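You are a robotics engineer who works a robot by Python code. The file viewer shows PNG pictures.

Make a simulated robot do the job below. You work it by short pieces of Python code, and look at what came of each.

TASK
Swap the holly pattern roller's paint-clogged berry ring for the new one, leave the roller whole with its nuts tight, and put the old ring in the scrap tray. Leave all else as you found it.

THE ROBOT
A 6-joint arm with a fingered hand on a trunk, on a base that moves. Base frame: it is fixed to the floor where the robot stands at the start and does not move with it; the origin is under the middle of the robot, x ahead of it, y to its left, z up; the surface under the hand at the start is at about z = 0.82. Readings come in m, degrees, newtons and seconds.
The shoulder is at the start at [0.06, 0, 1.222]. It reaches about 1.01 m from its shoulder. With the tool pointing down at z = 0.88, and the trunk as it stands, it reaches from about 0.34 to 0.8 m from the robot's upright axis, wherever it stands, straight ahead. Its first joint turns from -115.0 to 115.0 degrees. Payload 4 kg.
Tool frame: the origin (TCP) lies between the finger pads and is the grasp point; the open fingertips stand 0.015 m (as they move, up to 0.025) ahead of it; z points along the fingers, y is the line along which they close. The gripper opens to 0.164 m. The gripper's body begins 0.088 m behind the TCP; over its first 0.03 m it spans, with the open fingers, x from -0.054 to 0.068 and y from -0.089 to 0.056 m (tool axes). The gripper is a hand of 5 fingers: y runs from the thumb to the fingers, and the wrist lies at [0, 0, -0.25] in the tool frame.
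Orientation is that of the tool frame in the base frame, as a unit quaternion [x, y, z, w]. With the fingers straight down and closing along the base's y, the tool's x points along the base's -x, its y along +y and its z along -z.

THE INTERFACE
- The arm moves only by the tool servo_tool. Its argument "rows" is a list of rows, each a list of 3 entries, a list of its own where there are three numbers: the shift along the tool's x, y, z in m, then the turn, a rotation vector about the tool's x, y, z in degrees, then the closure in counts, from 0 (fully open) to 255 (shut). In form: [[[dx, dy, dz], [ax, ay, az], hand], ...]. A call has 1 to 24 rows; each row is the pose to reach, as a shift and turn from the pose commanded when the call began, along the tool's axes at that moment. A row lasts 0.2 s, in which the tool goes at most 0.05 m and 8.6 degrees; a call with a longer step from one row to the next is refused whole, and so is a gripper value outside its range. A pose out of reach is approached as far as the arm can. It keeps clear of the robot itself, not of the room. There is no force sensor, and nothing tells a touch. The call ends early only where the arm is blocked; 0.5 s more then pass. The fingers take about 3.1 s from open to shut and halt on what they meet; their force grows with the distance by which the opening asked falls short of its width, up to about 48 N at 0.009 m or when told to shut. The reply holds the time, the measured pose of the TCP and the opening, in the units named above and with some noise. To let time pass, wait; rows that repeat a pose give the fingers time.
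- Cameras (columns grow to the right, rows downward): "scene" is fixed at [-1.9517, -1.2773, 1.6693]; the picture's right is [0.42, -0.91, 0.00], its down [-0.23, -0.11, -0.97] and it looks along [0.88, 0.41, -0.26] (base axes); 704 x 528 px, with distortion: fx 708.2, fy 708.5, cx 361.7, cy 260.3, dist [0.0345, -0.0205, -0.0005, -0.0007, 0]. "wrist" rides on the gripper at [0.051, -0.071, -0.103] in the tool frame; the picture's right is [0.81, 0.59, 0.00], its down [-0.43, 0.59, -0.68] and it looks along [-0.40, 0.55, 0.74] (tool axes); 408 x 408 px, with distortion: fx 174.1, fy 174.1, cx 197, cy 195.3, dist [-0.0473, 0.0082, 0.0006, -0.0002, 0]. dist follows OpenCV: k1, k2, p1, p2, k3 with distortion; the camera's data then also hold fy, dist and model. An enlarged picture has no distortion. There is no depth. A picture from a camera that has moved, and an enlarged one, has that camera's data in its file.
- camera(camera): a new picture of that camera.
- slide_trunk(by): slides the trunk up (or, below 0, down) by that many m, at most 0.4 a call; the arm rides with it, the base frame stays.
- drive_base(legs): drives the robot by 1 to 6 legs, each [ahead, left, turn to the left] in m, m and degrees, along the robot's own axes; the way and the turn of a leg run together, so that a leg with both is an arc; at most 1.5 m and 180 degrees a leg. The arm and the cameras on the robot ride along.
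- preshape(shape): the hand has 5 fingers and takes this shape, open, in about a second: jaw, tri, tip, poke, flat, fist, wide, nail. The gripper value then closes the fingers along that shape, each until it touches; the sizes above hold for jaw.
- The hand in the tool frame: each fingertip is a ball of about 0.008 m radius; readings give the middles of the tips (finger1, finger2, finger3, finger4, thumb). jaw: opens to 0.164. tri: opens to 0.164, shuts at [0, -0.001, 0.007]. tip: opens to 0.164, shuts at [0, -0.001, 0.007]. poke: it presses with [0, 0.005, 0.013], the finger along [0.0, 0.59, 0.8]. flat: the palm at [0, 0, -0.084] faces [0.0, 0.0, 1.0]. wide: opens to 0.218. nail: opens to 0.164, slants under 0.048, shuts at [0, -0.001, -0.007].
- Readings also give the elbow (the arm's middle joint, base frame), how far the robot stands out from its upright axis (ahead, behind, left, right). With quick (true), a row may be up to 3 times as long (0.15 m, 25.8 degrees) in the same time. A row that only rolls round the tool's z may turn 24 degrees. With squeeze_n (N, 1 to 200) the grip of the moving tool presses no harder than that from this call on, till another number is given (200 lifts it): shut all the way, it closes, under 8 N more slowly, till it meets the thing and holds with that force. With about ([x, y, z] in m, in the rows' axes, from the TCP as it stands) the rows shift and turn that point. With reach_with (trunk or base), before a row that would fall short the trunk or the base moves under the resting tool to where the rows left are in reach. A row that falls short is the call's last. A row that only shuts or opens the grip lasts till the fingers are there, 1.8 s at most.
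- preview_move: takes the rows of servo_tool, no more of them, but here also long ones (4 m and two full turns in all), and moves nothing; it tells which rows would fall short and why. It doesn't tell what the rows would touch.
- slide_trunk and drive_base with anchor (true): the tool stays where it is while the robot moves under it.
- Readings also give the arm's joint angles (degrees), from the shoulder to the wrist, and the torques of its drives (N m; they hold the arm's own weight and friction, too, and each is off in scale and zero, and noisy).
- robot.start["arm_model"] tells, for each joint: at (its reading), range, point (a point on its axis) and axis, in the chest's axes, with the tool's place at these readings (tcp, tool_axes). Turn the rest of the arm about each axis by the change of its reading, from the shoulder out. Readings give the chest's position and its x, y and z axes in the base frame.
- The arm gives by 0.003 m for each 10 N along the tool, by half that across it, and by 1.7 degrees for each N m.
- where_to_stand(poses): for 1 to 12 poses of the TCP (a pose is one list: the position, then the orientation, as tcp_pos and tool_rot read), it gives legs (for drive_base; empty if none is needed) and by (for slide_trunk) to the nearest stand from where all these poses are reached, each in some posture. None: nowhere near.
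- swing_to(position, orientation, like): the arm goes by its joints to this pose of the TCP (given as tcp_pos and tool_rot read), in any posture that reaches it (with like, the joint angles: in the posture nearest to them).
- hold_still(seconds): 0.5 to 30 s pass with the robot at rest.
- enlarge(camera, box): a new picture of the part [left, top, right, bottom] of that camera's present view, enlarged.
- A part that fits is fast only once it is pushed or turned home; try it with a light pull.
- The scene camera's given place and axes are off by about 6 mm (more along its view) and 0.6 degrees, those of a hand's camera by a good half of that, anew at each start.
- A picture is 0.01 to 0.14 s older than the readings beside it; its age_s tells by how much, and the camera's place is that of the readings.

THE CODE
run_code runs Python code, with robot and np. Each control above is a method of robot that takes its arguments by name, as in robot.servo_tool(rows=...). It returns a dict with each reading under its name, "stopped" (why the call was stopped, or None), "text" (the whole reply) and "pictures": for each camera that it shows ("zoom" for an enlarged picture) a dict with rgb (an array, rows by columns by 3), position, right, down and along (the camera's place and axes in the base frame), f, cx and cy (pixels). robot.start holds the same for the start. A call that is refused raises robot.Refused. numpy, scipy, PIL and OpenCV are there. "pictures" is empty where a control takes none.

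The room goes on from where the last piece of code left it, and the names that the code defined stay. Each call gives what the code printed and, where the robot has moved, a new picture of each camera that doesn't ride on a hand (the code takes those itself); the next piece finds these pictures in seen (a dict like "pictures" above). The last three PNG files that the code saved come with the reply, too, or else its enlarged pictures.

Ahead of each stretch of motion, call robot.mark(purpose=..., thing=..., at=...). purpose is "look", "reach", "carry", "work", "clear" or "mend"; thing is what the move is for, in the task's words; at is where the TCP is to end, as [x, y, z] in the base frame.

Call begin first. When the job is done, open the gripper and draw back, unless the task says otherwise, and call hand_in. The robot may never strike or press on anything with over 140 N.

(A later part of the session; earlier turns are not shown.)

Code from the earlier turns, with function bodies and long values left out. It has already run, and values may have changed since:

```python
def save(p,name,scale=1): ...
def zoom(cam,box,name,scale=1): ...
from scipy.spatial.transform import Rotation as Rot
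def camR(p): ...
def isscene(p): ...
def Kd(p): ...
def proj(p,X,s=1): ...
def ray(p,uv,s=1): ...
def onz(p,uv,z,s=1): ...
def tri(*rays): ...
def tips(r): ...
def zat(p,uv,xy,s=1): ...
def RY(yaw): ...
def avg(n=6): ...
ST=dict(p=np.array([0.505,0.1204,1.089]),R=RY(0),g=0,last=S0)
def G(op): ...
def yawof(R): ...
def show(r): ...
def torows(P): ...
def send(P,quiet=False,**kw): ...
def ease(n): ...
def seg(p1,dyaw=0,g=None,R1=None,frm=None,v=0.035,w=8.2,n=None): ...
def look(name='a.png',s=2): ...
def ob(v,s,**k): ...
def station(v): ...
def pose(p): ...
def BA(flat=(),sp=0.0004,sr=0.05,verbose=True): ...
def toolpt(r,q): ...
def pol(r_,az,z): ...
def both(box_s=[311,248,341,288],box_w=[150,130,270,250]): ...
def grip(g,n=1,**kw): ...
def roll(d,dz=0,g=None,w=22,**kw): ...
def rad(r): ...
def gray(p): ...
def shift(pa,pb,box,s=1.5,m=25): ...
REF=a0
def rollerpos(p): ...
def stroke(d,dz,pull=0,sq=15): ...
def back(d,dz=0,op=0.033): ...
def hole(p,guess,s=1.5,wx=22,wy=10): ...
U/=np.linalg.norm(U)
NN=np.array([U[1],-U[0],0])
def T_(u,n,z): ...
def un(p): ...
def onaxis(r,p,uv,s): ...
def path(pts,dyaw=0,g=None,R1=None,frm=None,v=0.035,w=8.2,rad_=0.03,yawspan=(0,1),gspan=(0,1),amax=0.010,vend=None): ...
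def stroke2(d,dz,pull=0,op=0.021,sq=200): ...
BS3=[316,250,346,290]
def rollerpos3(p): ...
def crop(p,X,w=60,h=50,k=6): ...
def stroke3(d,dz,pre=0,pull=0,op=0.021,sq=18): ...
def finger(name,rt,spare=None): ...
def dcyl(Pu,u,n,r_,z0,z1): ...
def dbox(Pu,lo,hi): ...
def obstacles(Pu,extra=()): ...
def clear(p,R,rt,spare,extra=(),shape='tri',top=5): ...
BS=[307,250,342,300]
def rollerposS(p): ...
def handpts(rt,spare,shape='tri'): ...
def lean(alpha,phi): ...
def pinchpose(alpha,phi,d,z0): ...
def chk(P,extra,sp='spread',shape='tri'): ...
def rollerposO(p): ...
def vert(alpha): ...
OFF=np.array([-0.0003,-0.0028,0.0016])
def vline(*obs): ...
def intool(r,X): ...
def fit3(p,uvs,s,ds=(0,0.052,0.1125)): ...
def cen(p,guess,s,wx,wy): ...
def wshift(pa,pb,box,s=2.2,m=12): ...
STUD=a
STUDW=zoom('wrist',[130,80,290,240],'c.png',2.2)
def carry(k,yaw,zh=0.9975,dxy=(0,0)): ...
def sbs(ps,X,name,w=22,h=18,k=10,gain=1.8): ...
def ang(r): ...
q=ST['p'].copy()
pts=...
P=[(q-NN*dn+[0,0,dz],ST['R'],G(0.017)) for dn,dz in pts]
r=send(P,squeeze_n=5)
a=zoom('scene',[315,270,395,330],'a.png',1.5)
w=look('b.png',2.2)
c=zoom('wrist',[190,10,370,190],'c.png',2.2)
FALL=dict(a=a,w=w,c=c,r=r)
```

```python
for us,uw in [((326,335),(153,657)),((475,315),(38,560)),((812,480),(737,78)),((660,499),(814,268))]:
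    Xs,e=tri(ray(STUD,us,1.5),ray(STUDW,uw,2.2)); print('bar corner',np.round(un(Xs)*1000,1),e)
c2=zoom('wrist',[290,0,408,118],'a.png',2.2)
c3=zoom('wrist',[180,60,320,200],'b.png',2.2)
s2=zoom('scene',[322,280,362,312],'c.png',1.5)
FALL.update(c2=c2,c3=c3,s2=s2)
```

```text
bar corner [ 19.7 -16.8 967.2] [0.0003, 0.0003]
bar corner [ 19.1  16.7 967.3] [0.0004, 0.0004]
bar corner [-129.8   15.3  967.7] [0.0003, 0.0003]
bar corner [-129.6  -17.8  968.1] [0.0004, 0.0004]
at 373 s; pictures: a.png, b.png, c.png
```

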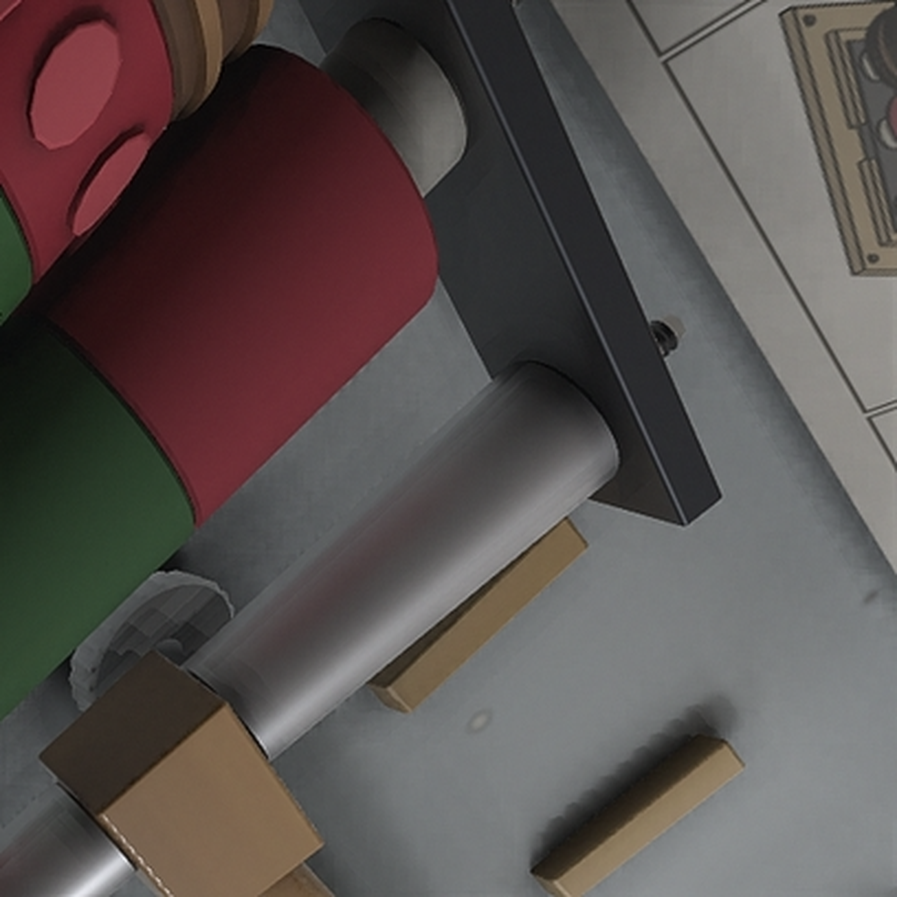

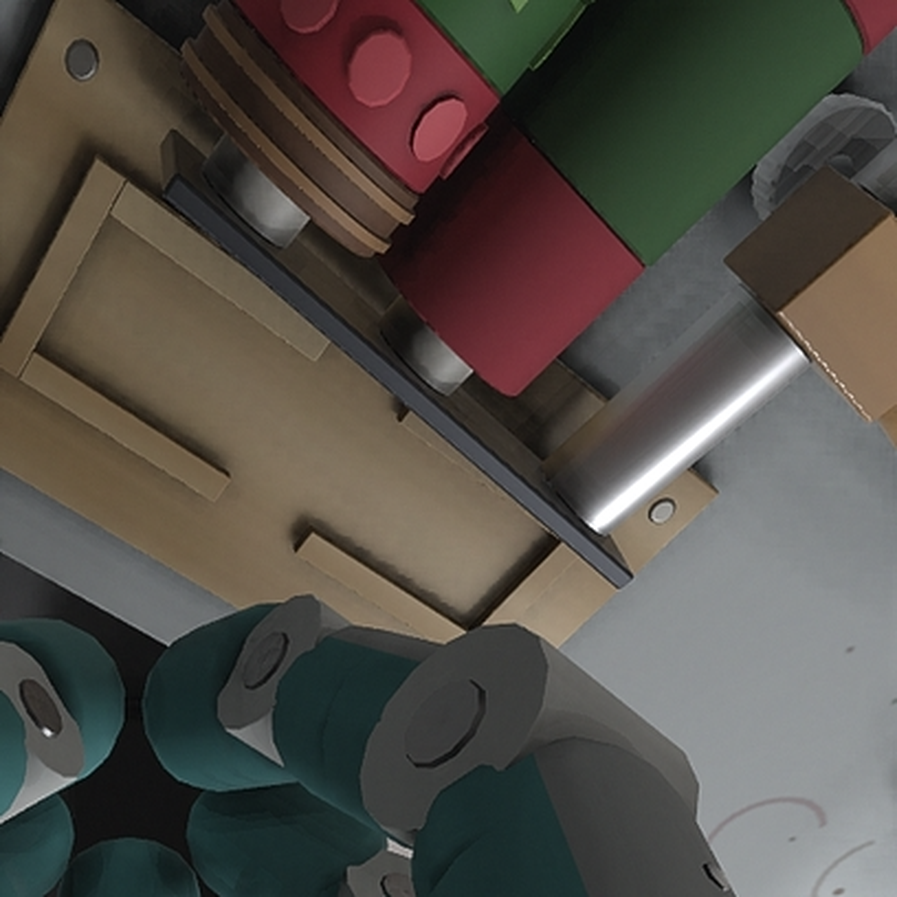

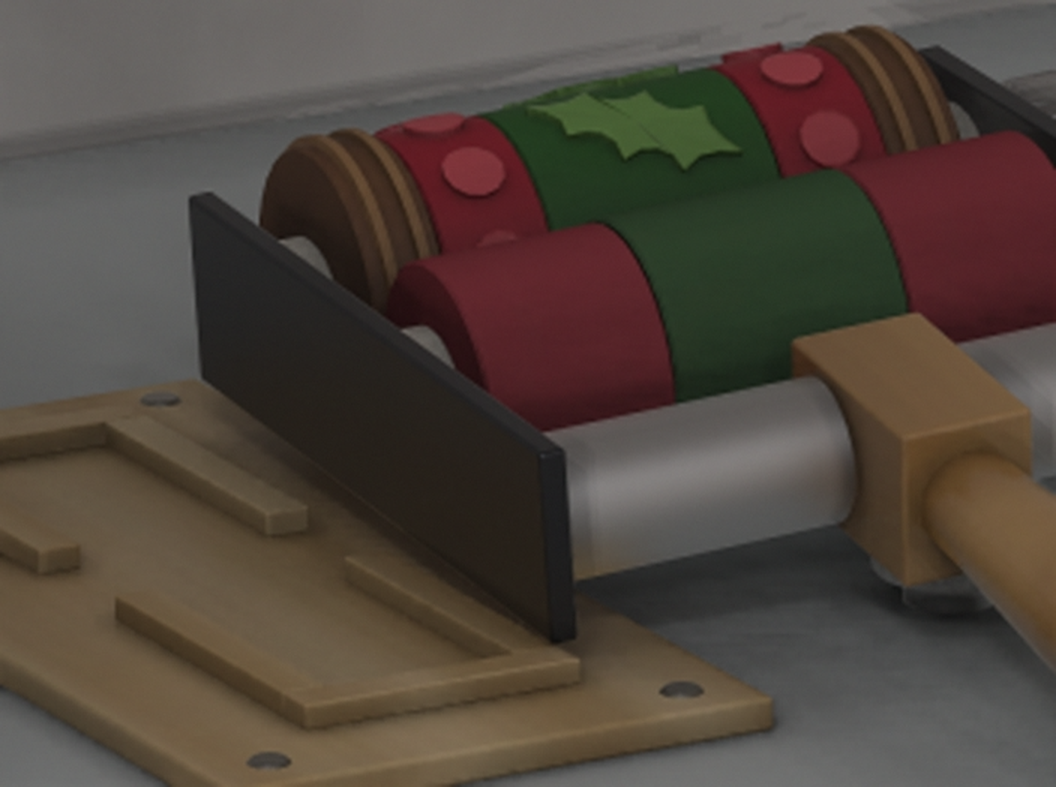

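```python
from scipy.optimize import least_squares
UF,UN_,HW=0.0194,-0.1300,0.0168; Z0,Z1,Z2,Z3=0.0,0.005,0.139,0.144
B0=np.stack([U,-NN,[0,0,1]],1)   # right-handed frame: u, -n, z
def M(u,n,z): return np.array([u,-n,z])
def world(x,pts): return x[:3]+Rot.from_rotvec(x[3:6]).apply(np.atleast_2d(pts))
def fitroller(obs,x0,verbose=True):
    def f(x):
        o=[]
        for p_,s,m,uv in obs:
            X=world(x,M(*m))[0]; d=np.linalg.norm(X-np.array(p_['position']))
            o.append((proj(p_,X,s)[0]-uv)*d/(p_['f']*s)*1000)
        return np.concatenate(o)
    o=least_squares(f,x0,loss='soft_l1',f_scale=0.7)
    if verbose: print('res mm',np.round(o.fun,1))
    return o.x
def descr(x):
    R=Rot.from_rotvec(x[3:6]); 
    for nm,v in [('u axis',[1,0,0]),('rod axis',[0,0,1])]:
        d=R.apply(v); print(nm,np.round([d@U,d@NN,d[2]],4))
    for nm,m in [('bot far +n',(UF,HW,0)),('bot near +n',(UN_,HW,0)),('bot far -n',(UF,-HW,0)),('bot near -n',(UN_,-HW,0)),('top far',(UF,0,Z3)),('top near',(UN_,0,Z3))]:
        print(nm,np.round(un(world(x,M(*m))[0])*1000,1))
obs=[(s2,1.5,(UF,-HW,Z0),(189,197)),(s2,1.5,(UF,-HW,Z1),(212,191)),(s2,1.5,(UN_,-HW,Z0),(540,453)),(s2,1.5,(UN_,-HW,Z1),(566,449)),(s2,1.5,(UN_,HW,Z0),(550,643)),(s2,1.5,(UN_,HW,Z1),(576,638)),(s2,1.5,(UF,HW,Z0),(202,378)),
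 (FALL['a'],1.5,(UN_,-HW,Z2),(785,283)),(FALL['a'],1.5,(UN_,-HW,Z3),(799,279)),(FALL['a'],1.5,(UN_,HW,Z2),(792,386)),(FALL['a'],1.5,(UF,-HW,Z3),(586,148)),
 (c2,2.2,(UN_,-HW,Z2),(686,526)),(c2,2.2,(UN_,-HW,Z3),(722,497)),
 (c3,2.2,(UF,-HW,Z0),(163,192)),(c3,2.2,(UF,-HW,Z1),(177,175)),(c3,2.2,(UN_,-HW,Z0),(621,588)),(c3,2.2,(UN_,-HW,Z1),(634,578)),(c3,2.2,(UF,HW,Z1),(175,130))]
Rup=Rot.from_matrix(B0); Rly=Rot.from_rotvec(U*np.pi/2)*Rup
print(Rly.apply([0,0,1]),NN)
XL=fitroller(obs,np.r_[T_(0,0.035,0.846),Rly.as_rotvec()]); descr(XL)
print('pocket corners (rim top)')
for us,uw in [((106,424),(113,214)),((505,653),(560,542)),((283,694),(470,626))]:
    Xs,e=tri(ray(s2,us,1.5),ray(c3,uw,2.2)); print(np.round(un(Xs)*1000,1),e)
print('handle tip',[np.round(un(x)*1000,1) if i==0 else x for i,x in enumerate(tri(ray(FALL['a'],(760,537),1.5),ray(FALL['c'],(757,690),2.2)))])
print('block corners',[np.round(un(tri(ray(s2,us,1.5),ray(FALL['c'],uw,2.2))[0])*1000,1) for us,uw in [((793,340),(547,499)),((917,313),(630,423)),((1030,413),(694,520)),((903,438),(617,582))]])
for nm,uv in [('blk1 a',(395,697)),('blk1 b',(578,533)),('blk2 a',(555,885)),('blk2 b',(730,755))]: print(nm,np.round(un(onz(c2,uv,0.826,2.2))*1000,1))
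print('nut3',np.round(un(onz(c2,(178,662),0.8347,2.2))*1000,1))
```

```text
[ 0.8134 -0.5817  0.    ] [ 0.8134 -0.5817  0.    ]
res mm [-0.8  0.1 -0.1  0.2 -0.7  0.1 -0.4 -0.2 -0.3  0.2  0.   0.1 -0.7  0.5 -0.   0.1  0.2  0.3 -0.5  0.7  0.6 -1.3 -0.2 -0.   1.  -0.8  0.1  1.   0.6 -0.5 -0.6
  1.4  0.7  0.4  0.2 -0.7]
u axis [0.9968 0.0734 0.0303]
rod axis [-0.0755  0.9943  0.075 ]
bot far +n [ 16.8  34.2 834.4]
bot near +n [-132.1   23.2  829.9]
bot far -n [ 16.   31.6 867.9]
bot near -n [-132.9   20.6  863.4]
top far [  5.5 176.1 862. ]
top near [-143.4  165.1  857.5]
pocket corners (rim top)
[ 18.6  17.3 828.7] [0.0, 0.0]
[-130.9   16.2  829.3] [0.0004, 0.0004]
[-128.5  -20.1  827.4] [0.0036, 0.0036]
handle tip [array([-249.9,   87.8,  835.7]), [0.0, 0.0]]
block corners [array([-106.5,   83.8,  866.7]), array([-107.7,  106.7,  868.3]), array([-150.6,  103.8,  862.4]), array([-148.9,   81.2,  861.3])]
blk1 a [-164.3  133.1  826. ]
blk1 b [-165.8  166.4  826. ]
blk2 a [-234.3  132.9  826. ]
blk2 b [-236.5  165.6  826. ]
nut3 [-115.   111.2  834.7]
at 373 s; pictures: none, as the robot has not moved
```

```python
Tg_R=Rot.from_matrix(np.array([[1,0,0],[0,0,1],[0,-1,0]]).T); Tg_p=M(-0.087,-0.010,0.1426)
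def tcp_of(x): return world(x,Tg_p)[0], Rot.from_rotvec(x[3:6])*Tg_R
XU=np.r_[T_(0,0,0.8235),Rup.as_rotvec()]
def xat(phi,edge_n=0.025,edge_z=0.829):
    R=Rot.from_rotvec(U*np.radians(90-phi))*Rup
    return np.r_[T_(0,edge_n,edge_z)-R.apply(M(0,HW,0)),R.as_rotvec()]
poses=[tcp_of(XL)]+[tcp_of(xat(p_)) for p_ in (30,60,75)]+[tcp_of(XU)]
L=[list(map(float,p_))+list(map(float,R.as_quat())) for p_,R in poses]
for l in L: print(np.round(l,4),np.round(un(np.array(l[:3])),4))
for sub in (L,L[:4],L[:3]):
    o=robot.where_to_stand(poses=sub); print(o['text'])
print(robot.start['arm_model'])
```

```text
[ 0.5346 -0.1623  0.8686  0.905   0.4235  0.0296  0.0276] [-0.1007  0.1661  0.8686]
[ 0.5173 -0.1332  0.9235  0.859   0.4418  0.1184  0.2302] [-0.087   0.1351  0.9235]
[ 0.4669 -0.0971  0.9659  0.7701  0.3961  0.2287  0.4446] [-0.087   0.0731  0.9659]
[ 0.4367 -0.0755  0.9737  0.7055  0.3628  0.2784  0.5414] [-0.087   0.036   0.9737]
[ 0.3993 -0.0488  0.9661  0.6288  0.3234  0.3234  0.6288] [-0.087  -0.01    0.9661]
legs: [[-0.15, 0.0, 0.0]]
by: -0.2
legs: [[-0.075, 0.0, 0.0]]
by: 0.0
legs: []
by: 0.1
{'at': [-14.87, 12.8, 0.0, 114.94, 0.01, 52.26, -75.13], 'range': [[-112.0, 112.0], [-18.0, 155.0], [0.0, 0.0], [2.0, 147.0], [-164.0, 164.0], [-81.0, 81.0], [-172.0, 172.0]], 'point': [[0.0588, -0.0014, -0.0996], [0.0587, -0.0015, 0.0004], [0.0812, 0.0044, 0.1036], [0.1705, 0.0279, 0.3359], [0.2925, 0.0603, 0.2877], [0.5028, 0.1163, 0.1198], [0.5029, 0.1164, 0.0498]], 'axis': [[0.0011, 0.0012, -1.0], [-0.2566, 0.9665, 0.0009], [0.0, 0.0, 0.0], [-0.2566, 0.9665, 0.0009], [0.7651, 0.2037, -0.6109], [-0.2566, 0.9665, 0.001], [0.0012, 0.0013, -1.0]], 'slides': [False, False, False, False, False, False, False], 'tcp': [0.5031, 0.1167, -0.1302], 'tool_axes': [[-1.0, 0.0, -0.0012], [0.0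, 1.0, 0.0013], [0.0012, 0.0013, -1.0]]}
at 373 s; pictures: scene
```

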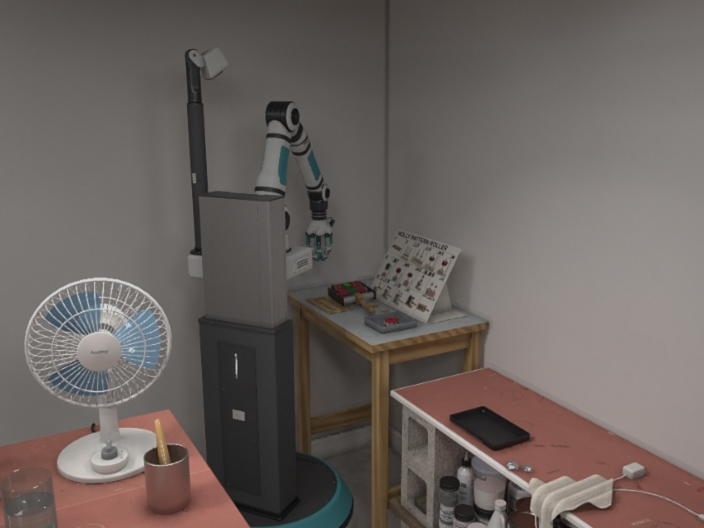

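```python
AM=robot.start['arm_model']; AT=np.array(AM['at']); AP=np.array(AM['point']); AX=np.array(AM['axis']); RG=np.array(AM['range'])
JI=[0,1,3,4,5,6]
def fk(q):
    R=Rot.identity(); t=np.zeros(3); pts=[]
    for i in range(7):
        pts.append(R.apply(AP[i])+t)
        if i==2: continue
        Ri=Rot.from_rotvec(AX[i]/np.linalg.norm(AX[i])*np.radians(q[i]-AT[i])); ti=AP[i]-Ri.apply(AP[i])
        t=R.apply(ti)+t; R=R*Ri
    return R.apply(AM['tcp'])+t, R*Rot.from_matrix(np.array(AM['tool_axes']).T), np.array(pts)
pp,RR,_=fk(r['joint angles']); print(pp+r['chest position'],r['tcp_pos'],(RR*Rot.from_quat(r['tool_rot']).inv()).as_rotvec(degrees=True))
def ik(p,R,q0,chest,hd=0):
    Rc=Rot.from_euler('z',hd,degrees=True); pl=Rc.inv().apply(p-chest); Rl=Rc.inv()*R
    q=np.array(q0,float)
    def f(v):
        q[JI]=v; a_,b_,_=fk(q); return np.r_[(a_-pl)*1000,(b_*Rl.inv()).as_rotvec(degrees=True)*3]
    o=least_squares(f,q[JI].copy()); q[JI]=o.x; return q.copy(),np.abs(o.fun).max()
PH=list(range(10,91,8))
traj=[tcp_of(XL)]+[tcp_of(xat(p_)) for p_ in PH]+[tcp_of(XU)]
def sim(dx,dy,dz,hd=0,verbose=False):
    ch=np.array([0.001+dx,0.0018+dy,1.2215+dz]); q=np.array([15,40,0,110,0,25,20.]); Q=[]
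    for p_,R in traj:
        q,e=ik(p_,R,q,ch,hd); Q.append(q)
        if e>0.5: return None
    Q=np.array(Q); mar=np.minimum(Q-RG[:,0],RG[:,1]-Q)[:,JI].min(0)
    if verbose: print(np.round(Q[:,JI]))
    return np.round(mar),np.round(np.abs(np.diff(Q,axis=0)).max(0)[JI]),np.round(np.abs(Q[:,5]).min())
for c_ in [(0,0,0),(-0.15,0,0),(-0.15,0,-0.2),(-0.15,0,-0.1),(-0.2,0,-0.1),(-0.2,0,0),(-0.2,0,-0.2),(-0.25,0,-0.15)]:
    print(c_,sim(*c_))
ps=seen['scene']
for nm,uv,z in [('fan table corner',(168,411),0.75),('fan table edge',(245,520),0.75),('red bench corner',(391,392),0.75),('red bench far',(488,368),0.75)]:
    print(nm,[np.round(onz(ps,uv,zz),2) for zz in (0.7,0.8,0.9)])
```

```text
[0.4493 0.0202 1.0119] [0.451, 0.0212, 1.009] [ 0.228  -0.1222  0.0131]
(0, 0, 0) (array([ 77.,  45.,  -5.,  22., -19., -37.]), array([ 7.,  9.,  8., 65., 14., 66.]), np.float64(9.0))
(-0.15, 0, 0) (array([ 93.,  55.,  15.,  30., -14., -15.]), array([ 4.,  7., 10., 43., 12., 45.]), np.float64(16.0))
(-0.15, 0, -0.2) (array([93., 25.,  2., 38.,  0.,  5.]), array([ 4.,  6.,  9., 25., 13., 26.]), np.float64(25.0))
(-0.15, 0, -0.1) (array([93., 40.,  8., 35., -8., -7.]), array([ 4.,  7.,  9., 32., 13., 34.]), np.float64(19.0))
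(-0.2, 0, -0.1) (array([96., 45., 15., 34., -5., -2.]), array([ 3.,  7., 10., 31., 12., 32.]), np.float64(22.0))
(-0.2, 0, 0) (array([ 96.,  59.,  23.,  31., -10.,  -9.]), array([ 3.,  6., 11., 36., 12., 38.]), np.float64(17.0))
(-0.2, 0, -0.2) (array([96., 32., 10., 37.,  3.,  8.]), array([ 3.,  7., 10., 25., 12., 26.]), np.float64(27.0))
(-0.25, 0, -0.15) (array([98., 44., 20., 34.,  3.,  6.]), array([ 3.,  8., 13., 26., 12., 27.]), np.float64(25.0))
fan table corner [array([-0.39,  0.1 ,  0.7 ]), array([-0.55, -0.04,  0.8 ]), array([-0.71, -0.18,  0.9 ])]
fan table edge [array([-0.76, -0.43,  0.7 ]), array([-0.88, -0.52,  0.8 ]), array([-1. , -0.6,  0.9])]
red bench corner [array([ 0.02, -0.47,  0.7 ]), array([-0.18, -0.55,  0.8 ]), array([-0.39, -0.63,  0.9 ])]
red bench far [array([ 0.35, -0.7 ,  0.7 ]), array([ 0.11, -0.76,  0.8 ]), array([-0.13, -0.82,  0.9 ])]
at 373 s; pictures: none, as the robot has not moved
```

```python
wb=zoom('wrist',[268,190,408,408],'a.png',2.2); wl=zoom('wrist',[0,200,208,408],'b.png',2.2); sb=zoom('scene',[100,330,480,528],'c.png',1.5)
```

```text
at 373 s; pictures: a.png, b.png, c.png
```

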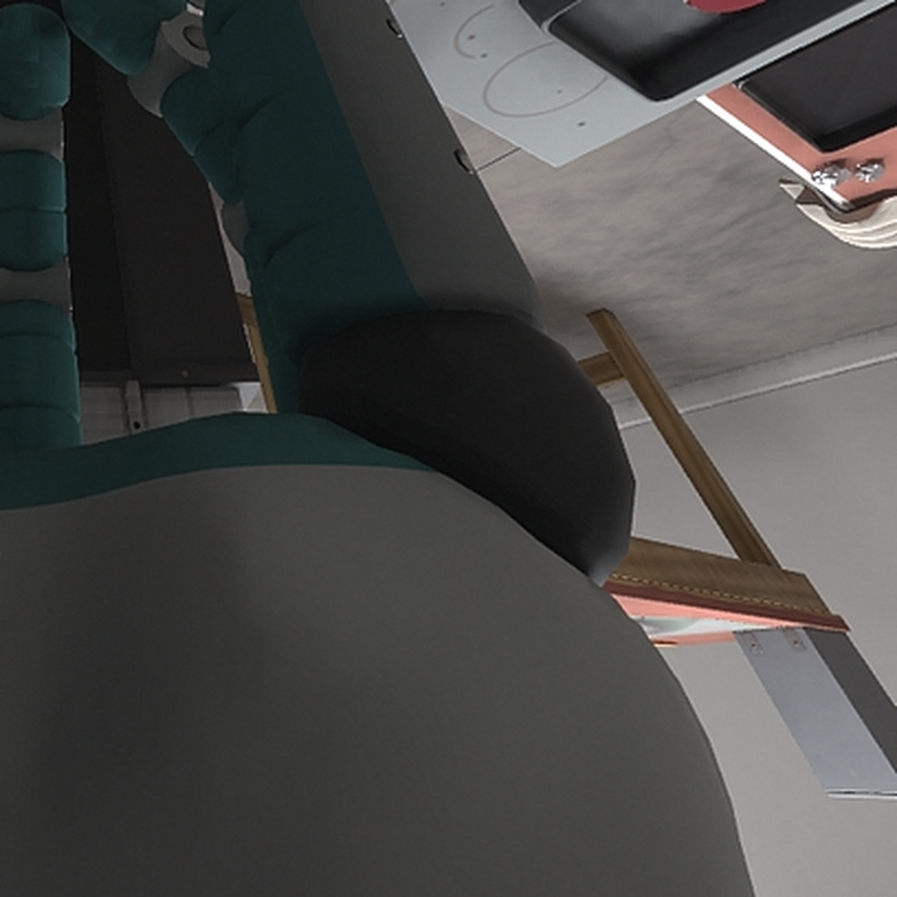

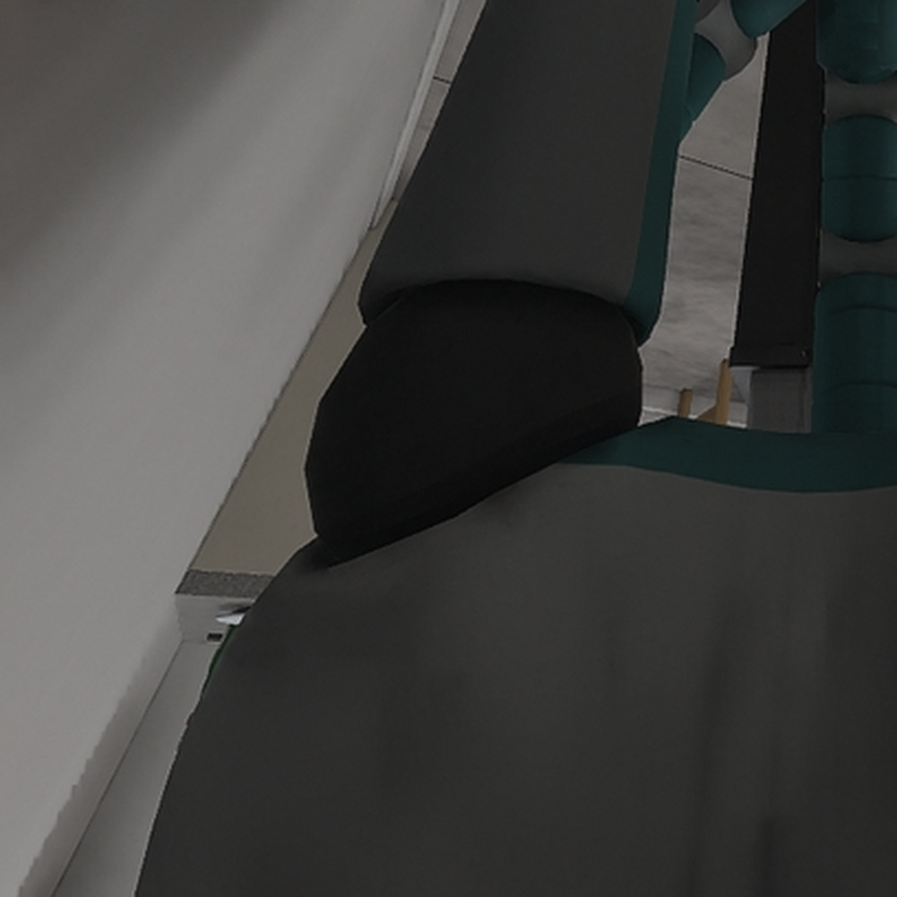

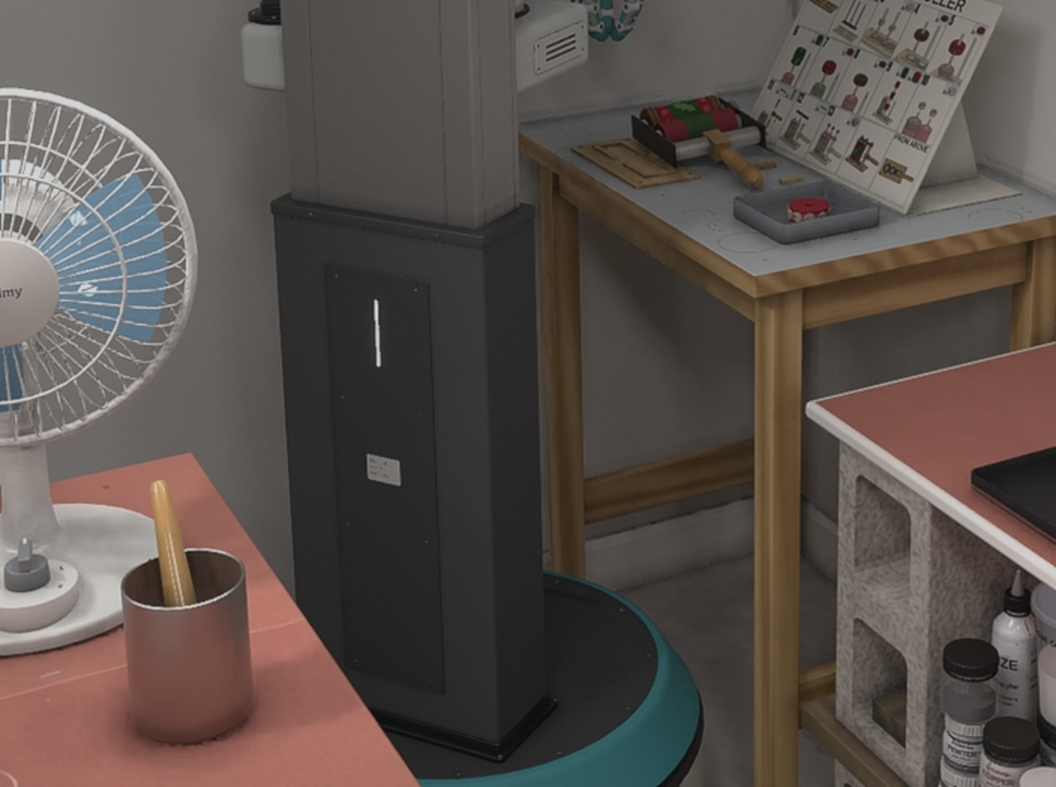

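```python
for nm,p_,uv in [('leg A',wb,(596,312)),('leg B',wb,(243,295)),('leg l1',wl,(724,360)),('leg l2',wl,(685,390))]:
    print(nm,np.round(onz(p_,uv,0,2.2),3))
Fa=onz(wb,(596,312),0,2.2); c_,v=ray(wb,(848,630),2.2)
for z in (0.85,0.9,0.95,1.0): print(z,np.round(c_+v*(z-c_[2])/v[2],3))
print(tri(ray(wb,(790,590),2.2),(Fa,np.array([0,0,1.]))))
for z in (0.8,0.85,0.9,0.95,1.0): print(z,np.round(onz(sb,(190,454),z,1.5),3),np.round(onz(sb,(418,787),z,1.5),3))
print('bench corner',[np.round(onz(sb,(808,405),z,1.5),3) for z in (0.6,0.65,0.7,0.75)])
print('column rear corner',[np.round(onz(sb,uv,z,1.5),3) for uv,z in [((500,757),0.22),((500,757),0.26),((556,702),0.22),((556,702),0.26)]])
sim(-0.2,0,-0.2,verbose=True)
```

```text
leg A [-2.108 -2.03   0.   ]
leg B [-1.886 -0.677  0.   ]
leg l1 [-2.677  0.76   0.   ]
leg l2 [-3.045  1.012  0.   ]
0.85 [-2.62  -2.577  0.85 ]
0.9 [-2.017 -2.082  0.9  ]
0.95 [-1.415 -1.587  0.95 ]
1.0 [-0.813 -1.092  1.   ]
(array([-2.0977, -2.0427,  0.8086]), [0.0166, 0.0166])
0.8 [-0.542 -0.039  0.8  ] [-0.903 -0.544  0.8  ]
0.85 [-0.623 -0.11   0.85 ] [-0.963 -0.586  0.85 ]
0.9 [-0.704 -0.181  0.9  ] [-1.023 -0.627  0.9  ]
0.95 [-0.785 -0.252  0.95 ] [-1.083 -0.669  0.95 ]
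1.0 [-0.866 -0.323  1.   ] [-1.143 -0.711  1.   ]
bench corner [array([ 0.227, -0.381,  0.6  ]), array([ 0.125, -0.423,  0.65 ]), array([ 0.023, -0.464,  0.7  ]), array([-0.078, -0.506,  0.75 ])]
column rear corner [array([-0.112, -0.115,  0.22 ]), array([-0.163, -0.147,  0.26 ]), array([ 0.021, -0.118,  0.22 ]), array([-0.033, -0.15 ,  0.26 ])]
[[  13.   47.   65.   -0.   63.   27.]
 [  11.   43.   71.   -5.   57.   27.]
 [   9.   36.   81.  -11.   47.   33.]
 [   7.   30.   90.  -20.   38.   41.]
 [   5.   24.   99.  -34.   31.   56.]
 [   3.   20.  107.  -54.   27.   77.]
 [  -0.   17.  114.  -79.   27.  103.]
 [  -3.   14.  121. -100.   33.  125.]
 [  -6.   14.  126. -113.   41.  139.]
 [  -9.   15.  131. -121.   52.  150.]
 [ -12.   18.  134. -125.   64.  157.]
 [ -15.   22.  136. -127.   77.  163.]
 [ -16.   23.  137. -127.   78.  164.]]
at 373 s; pictures: none, as the robot has not moved
```

```python
traj=[tcp_of(XL)]+[tcp_of(xat(p_)) for p_ in range(10,91,10)]+[tcp_of(XU)]; traj.append((traj[-1][0]+[0,0,0.03],traj[-1][1]))
for dx in (-0.18,-0.22,-0.26):
    for dy in (0,0.08):
        for dz in (-0.2,-0.25,-0.3):
            print((dx,dy,dz),sim(dx,dy,dz))
```

```text
(-0.18, 0, -0.2) (array([95., 29.,  6., 37.,  2.,  7.]), array([ 4.,  8., 12., 31., 16., 32.]), np.float64(26.0))
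(-0.18, 0, -0.25) (array([95., 23.,  6., 39.,  7., 14.]), array([ 4.,  9., 12., 27., 15., 28.]), np.float64(29.0))
(-0.18, 0, -0.3) (array([95., 18.,  7., 41.,  9., 22.]), array([ 4.,  9., 12., 25., 14., 26.]), np.float64(32.0))
(-0.18, 0.08, -0.2) (array([92., 29.,  4., 23.,  5.,  3.]), array([ 3.,  9., 13., 42., 17., 42.]), np.float64(19.0))
(-0.18, 0.08, -0.25) (array([92., 23.,  4., 25., 11.,  9.]), array([ 3.,  9., 13., 37., 17., 37.]), np.float64(21.0))
(-0.18, 0.08, -0.3) (array([92., 15.,  4., 28.,  5., 16.]), array([ 3., 10., 14., 35., 16., 35.]), np.float64(24.0))
(-0.22, 0, -0.2) (array([97., 34., 13., 36.,  5.,  9.]), array([ 4.,  9., 14., 30., 15., 31.]), np.float64(27.0))
(-0.22, 0, -0.25) (array([97., 29., 13., 38.,  9., 16.]), array([ 4., 10., 14., 27., 15., 27.]), np.float64(29.0))
(-0.22, 0, -0.3) (array([97., 23., 13., 40.,  3., 22.]), array([ 4., 10., 15., 26., 14., 26.]), np.float64(33.0))
(-0.22, 0.08, -0.2) (array([93., 34., 11., 24.,  7.,  5.]), array([ 3., 10., 16., 39., 17., 39.]), np.float64(20.0))
(-0.22, 0.08, -0.25) (array([93., 28., 11., 25.,  5., 11.]), array([ 3., 11., 16., 37., 16., 37.]), np.float64(23.0))
(-0.22, 0.08, -0.3) (array([93., 21., 11., 28., -2., 17.]), array([ 3., 12., 17., 34., 15., 34.]), np.float64(25.0))
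(-0.26, 0, -0.2) (array([98., 39., 20., 35.,  7., 12.]), array([ 3., 11., 17., 29., 15., 30.]), np.float64(28.0))
(-0.26, 0, -0.25) (array([98., 34., 20., 37.,  0., 17.]), array([ 3., 12., 18., 27., 15., 28.]), np.float64(30.0))
(-0.26, 0, -0.3) (array([98., 28., 20., 40., -9., 24.]), array([ 3., 13., 21., 26., 16., 26.]), np.float64(34.0))
(-0.26, 0.08, -0.2) (array([94., 39., 17., 24., -3.,  8.]), array([ 3., 13., 22., 36., 18., 37.]), np.float64(22.0))
(-0.26, 0.08, -0.25) None
(-0.26, 0.08, -0.3) None
at 373 s; pictures: none, as the robot has not moved
```

```python
def rollerdist(Pm):
    # Pm in roller coords u,n,z(0 at foot)
    return dict(ink=dcyl(Pm,-0.052,0,0.023,0.016,0.1275),inksp=dcyl(Pm,-0.052,0,0.012,0.005,0.139),post=dcyl(Pm,-0.112,0,0.0125,0.005,0.139),
      pat=dcyl(Pm,0,0,0.025,0.016,0.1275),brown=dcyl(Pm,0,0,0.0265,0.116,0.1285),bar=dbox(Pm,[UN_,-HW,Z2],[UF,HW,Z3]),
      stud2=dcyl(Pm,-0.052,0,0.003,0.14,0.1535),stud3=dcyl(Pm,-0.112,0,0.003,0.14,0.1535),nut1=dcyl(Pm,0,0,0.0125,0.144,0.161),hblock=dbox(Pm,[-0.135,-0.016,0.0585],[-0.093,0.016,0.0845]))
def inroller(tp,rt,spare='spread'):
    res=[]
    for n_,(Q,r_) in handpts(rt,spare,'tri').items():
        W=tp+Tg_R.apply(Q); Pm=W*[1,-1,1]
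        for k,d in rollerdist(Pm).items(): res.append((round(float(d.min()-r_)*1000,1),n_,k))
    return sorted(res)[:6]
for u_ in (-0.085,-0.087,-0.089):
    for n_ in (-0.007,-0.010):
        for rt in (0.022,0.010):
            print(u_,n_,rt,[x for x in inroller(M(u_,n_,0.1426),rt) if not(rt<0.015 and x[2]=='bar')][:5])
```

```text
-0.085 -0.007 0.022 [(-3.3, 'f1', 'pat'), (-0.3, 'f1', 'brown'), (-0.2, 'th', 'ink'), (2.8, 'f3', 'stud3'), (4.3, 'th', 'post')]
-0.085 -0.007 0.01 [(-3.3, 'f1', 'pat'), (-0.3, 'f1', 'brown'), (0.4, 'th', 'ink')]
-0.085 -0.01 0.022 [(-1.4, 'f1', 'pat'), (-0.1, 'th', 'ink'), (1.3, 'f1', 'brown'), (3.1, 'f3', 'stud3'), (4.5, 'th', 'post')]
-0.085 -0.01 0.01 [(-1.4, 'f1', 'pat'), (0.8, 'th', 'ink'), (1.3, 'f1', 'brown')]
-0.087 -0.007 0.022 [(-4.8, 'f1', 'pat'), (-1.0, 'f1', 'brown'), (1.2, 'f3', 'stud3'), (1.8, 'th', 'ink'), (2.3, 'th', 'post')]
-0.087 -0.007 0.01 [(-4.8, 'f1', 'pat'), (-1.0, 'f1', 'brown'), (2.3, 'th', 'ink')]
-0.087 -0.01 0.022 [(-3.0, 'f1', 'pat'), (0.5, 'f1', 'brown'), (1.5, 'f3', 'stud3'), (1.9, 'th', 'ink'), (2.5, 'th', 'post')]
-0.087 -0.01 0.01 [(-3.0, 'f1', 'pat'), (0.5, 'f1', 'brown'), (2.5, 'th', 'post')]
-0.089 -0.007 0.022 [(-6.4, 'f1', 'pat'), (-1.6, 'f1', 'brown'), (-0.3, 'f3', 'stud3'), (0.3, 'th', 'post'), (3.8, 'th', 'ink')]
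-0.089 -0.007 0.01 [(-6.4, 'f1', 'pat'), (-1.6, 'f1', 'brown'), (0.3, 'th', 'post')]
-0.089 -0.01 0.022 [(-4.6, 'f1', 'pat'), (-0.2, 'f1', 'brown'), (-0.0, 'f3', 'stud3'), (0.5, 'th', 'post'), (3.9, 'th', 'ink')]
-0.089 -0.01 0.01 [(-4.6, 'f1', 'pat'), (-0.2, 'f1', 'brown'), (0.5, 'th', 'post')]
at 373 s; pictures: none, as the robot has not moved
```

```python
Tg_R=Rot.from_euler('z',5,degrees=True)*Rot.from_matrix(np.array([[1,0,0],[0,0,1],[0,-1,0]]).T); Tg_p=M(-0.0875,-0.009,0.1426)
for rt in (0.022,0.010): print([x for x in inroller(Tg_p,rt) if not(rt<0.015 and x[2]=='bar')][:5])
traj=[tcp_of(XL)]+[tcp_of(xat(p_)) for p_ in range(10,91,10)]+[tcp_of(XU)]; traj.append((traj[-1][0]+[0,0,0.03],traj[-1][1]))
gp,gR=tcp_of(XL); traj=[(gp-gR.apply([0,0,0.04]),gR)]+traj
for c_ in [(-0.22,0,-0.22),(-0.22,0,-0.2),(-0.21,-0.03,-0.22)]: print(c_,sim(*c_))
robot.mark(purpose='mend',thing='toppled roller',at=list(map(float,np.round(gp,4))))
r=robot.preshape(shape='tri'); ST['g']=0
r=robot.drive_base(legs=[[-0.22,0,0]],anchor=True); print(r['text'])
w=look('a.png',2.2)
```

```text
[(1.3, 'f3', 'stud3'), (1.7, 'th', 'ink'), (1.9, 'f1', 'pat'), (2.5, 'th', 'post'), (4.3, 'f1', 'brown')]
[(1.9, 'f1', 'pat'), (2.5, 'th', 'post'), (2.7, 'th', 'ink')]
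(-0.22, 0, -0.22) (array([97., 30., 10., 29.,  8.,  9.]), array([ 4.,  9., 13., 37., 16., 38.]), np.float64(21.0))
(-0.22, 0, -0.2) (array([97., 33., 10., 28.,  6.,  6.]), array([ 4.,  9., 13., 40., 16., 41.]), np.float64(21.0))
(-0.21, -0.03, -0.22) (array([94., 30., 10., 34.,  6., 10.]), array([ 4.,  9., 12., 34., 16., 34.]), np.float64(24.0))
time_s: 379.2
tcp_pos: [0.4472, 0.0184, 1.0101]
tool_rot: [0.876, -0.483, 0.0, 0.0]
opening: 0.1626
shape: tri
fingertips: [[0.109, -0.0354, -0.0072], [0.0525, 0.0719, 0.0073], [-0.0529, 0.0735, 0.0074], [-0.113, -0.0367, -0.0108], [-0.0006, -0.0905, 0.0065]]
joint angles: [-1.9, 40.3, 0.0, 85.5, 0.0, 54.3, 149.3]
joint torques: [0.57, -23.94, 0.8, -7.32, 0.24, -0.16, -0.07]
elbow: [0.0931, 0.0054, 1.4653]
trunk travel left (down, up): [-0.75, 0.24]
robot x, y, heading: [-0.2216, 0.0004, -0.6]
stands out: [0.788, 0.353, 0.309, 0.308]
chest position: [-0.2207, 0.0025, 1.2202]
chest axes: [[1.0, -0.0046, -0.0019], [0.0046, 1.0, -0.0009], [0.0019, 0.0009, 1.0]]
at 379 s; pictures: scene, a.png
```

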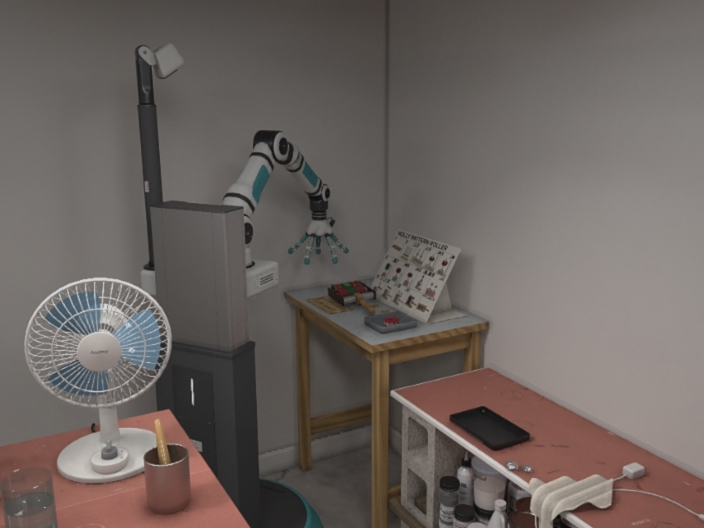

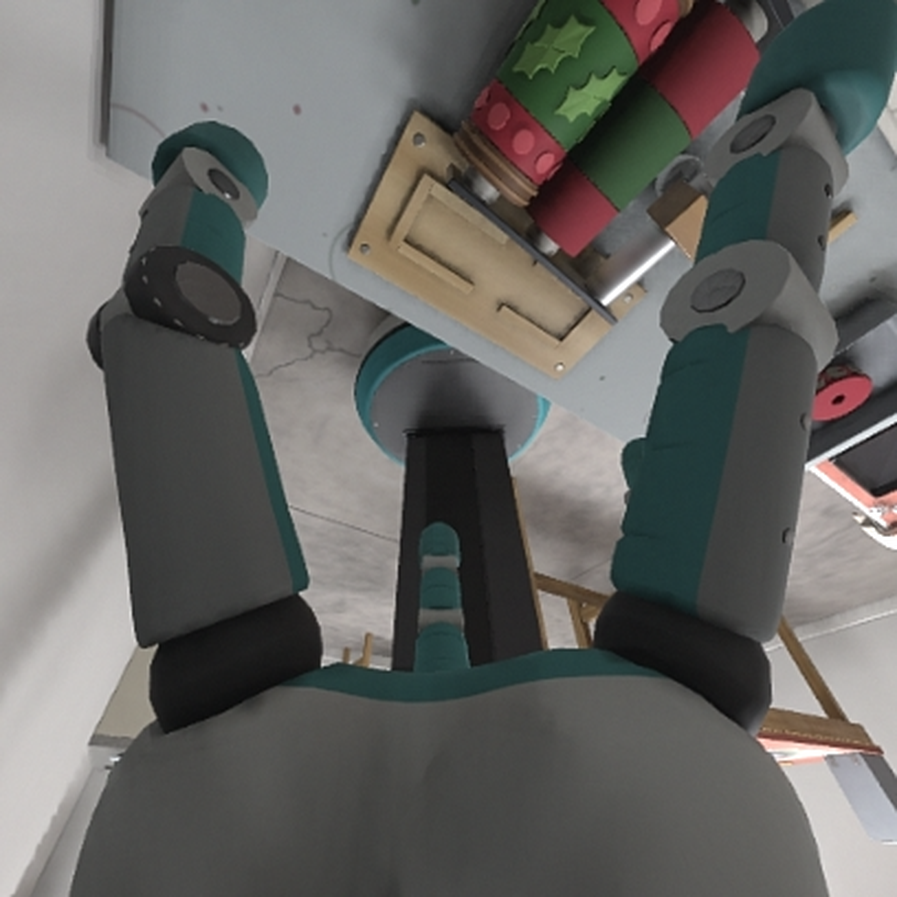

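```python
c4=zoom('wrist',[150,40,310,200],'a.png',2.2)
for uv in [(82,60),(662,510)]:
    X=onz(FALL['c3'],uv,0.8238,2.2); print('screw before',np.round(un(X)*1000,1),proj(c4,X,2.2).round(1))
print(yawof(Rot.from_quat(r['tool_rot'])),yawof(ST['R']), yawof(gR))
```

```text
screw before [ 39.2  37.4 823.8] [[224.2 153.8]]
screw before [-151.5   37.4  823.8] [[738.5 548.2]]
122.25796419785398 122.50000000000001 -129.40181424348245
at 379 s; pictures: a.png
```

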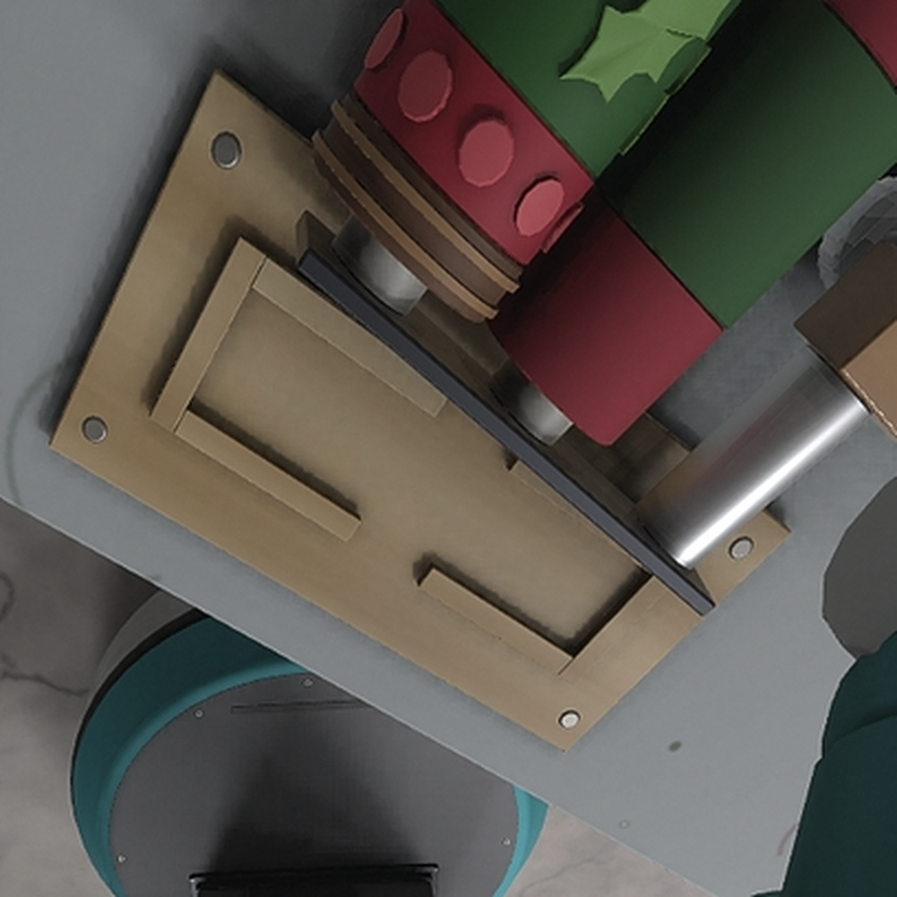

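```python
ST['p']=np.array(r['tcp_pos'])-OFF; ST['R']=RY(122.26)
hv=gp-gR.apply([0,0,0.040])-OFF
P=path([np.r_[hv[:2]-NN[:2]*0.01,0.995],hv],R1=gR,g=G(0.028),v=0.022,rad_=0.05,yawspan=(0,0.72),gspan=(0,0.68),amax=0.008)
print(len(P),chk(P,[],shape='tri')[:3], sorted((x,i) for i,(q,R,g) in enumerate(P) for x in clear(q,R,0.008+0.082*(1-g/255),'spread',[],'tri',top=40) if x[2] in('card','wall'))[:3])
pv=robot.preview_move(rows=torows(P[:24])); print(pv['text'])
```

```text
19 [((16.6, 'f3', 'postrod'), 4), ((17.1, 'f4', 'postrod'), 8), ((18.0, 'f3', 'postrod'), 3)] [((52.2, 'f2', 'card'), 18), ((52.3, 'f3', 'card'), 18), ((55.7, 'f2', 'card'), 17)]
every row is in reach
fingertips at the last pose, as now bent (base frame): [[0.57, -0.059, 0.924], [0.618, -0.169, 0.912], [0.552, -0.251, 0.899], [0.428, -0.228, 0.902], [0.461, -0.107, 0.895]]
at 379 s; pictures: scene
```

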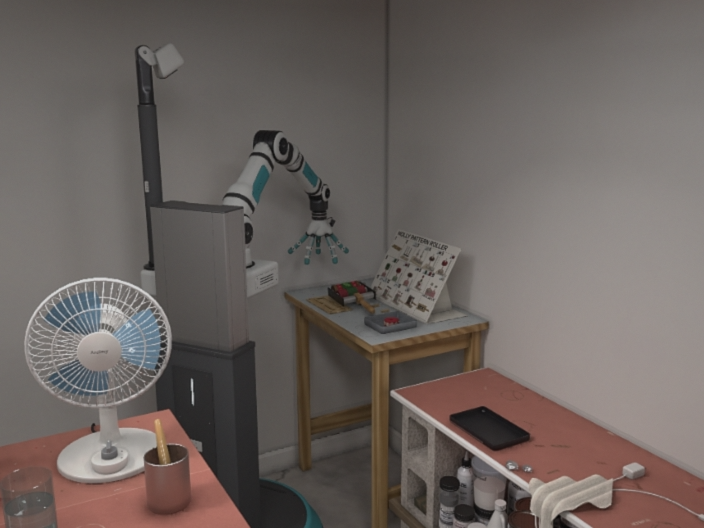

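```python
r=send(P); print(rad(r))
r=robot.slide_trunk(by=-0.22,anchor=True); print(r['text'])
a=zoom('scene',[335,270,385,315],'a.png',1.5); w=look('b.png',2.2); wz=zoom('wrist',[130,90,290,250],'c.png',2.2)
```

```text
t 384.1 stop None tcp [0.5283, -0.1648, 0.9065] err mm [-1.1 -3.2  0.9] rot err [ 0.02  0.28 -0.18] open 0.029
  j [14.7, 61.0, 0.0, 64.6, 5.8, 47.9, 21.1] tq [0.68, -28.09, 0.83, -7.58, 0.32, -0.26, -0.05]
(array([118.2,  22.1,  22.5, 118.8,  21.4]), array([-11. ,   6.8,   6.8, -10.8,   6.5]))
time_s: 387.8
tcp_pos: [0.5282, -0.1636, 0.9056]
tool_rot: [0.904, 0.423, 0.067, 0.008]
opening: 0.029
shape: tri
fingertips: [[0.1126, -0.0358, -0.011], [0.0127, 0.0181, 0.0068], [-0.0135, 0.018, 0.0068], [-0.113, -0.0367, -0.0108], [-0.0002, -0.0214, 0.0065]]
joint angles: [14.7, 45.4, 0.0, 59.5, 4.6, 68.5, 23.3]
joint torques: [0.97, -26.88, 0.59, -9.5, 0.32, -0.11, -0.05]
elbow: [0.1071, -0.0724, 1.2239]
trunk travel left (down, up): [-0.53, 0.46]
robot x, y, heading: [-0.2215, 0.0004, -0.6]
stands out: [0.812, 0.353, 0.309, 0.308]
chest position: [-0.2219, 0.001, 1.0025]
chest axes: [[1.0, -0.0046, -0.0021], [0.0046, 1.0, -0.0002], [0.0021, 0.0002, 1.0]]
at 388 s; pictures: scene, a.png, b.png, c.png
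```

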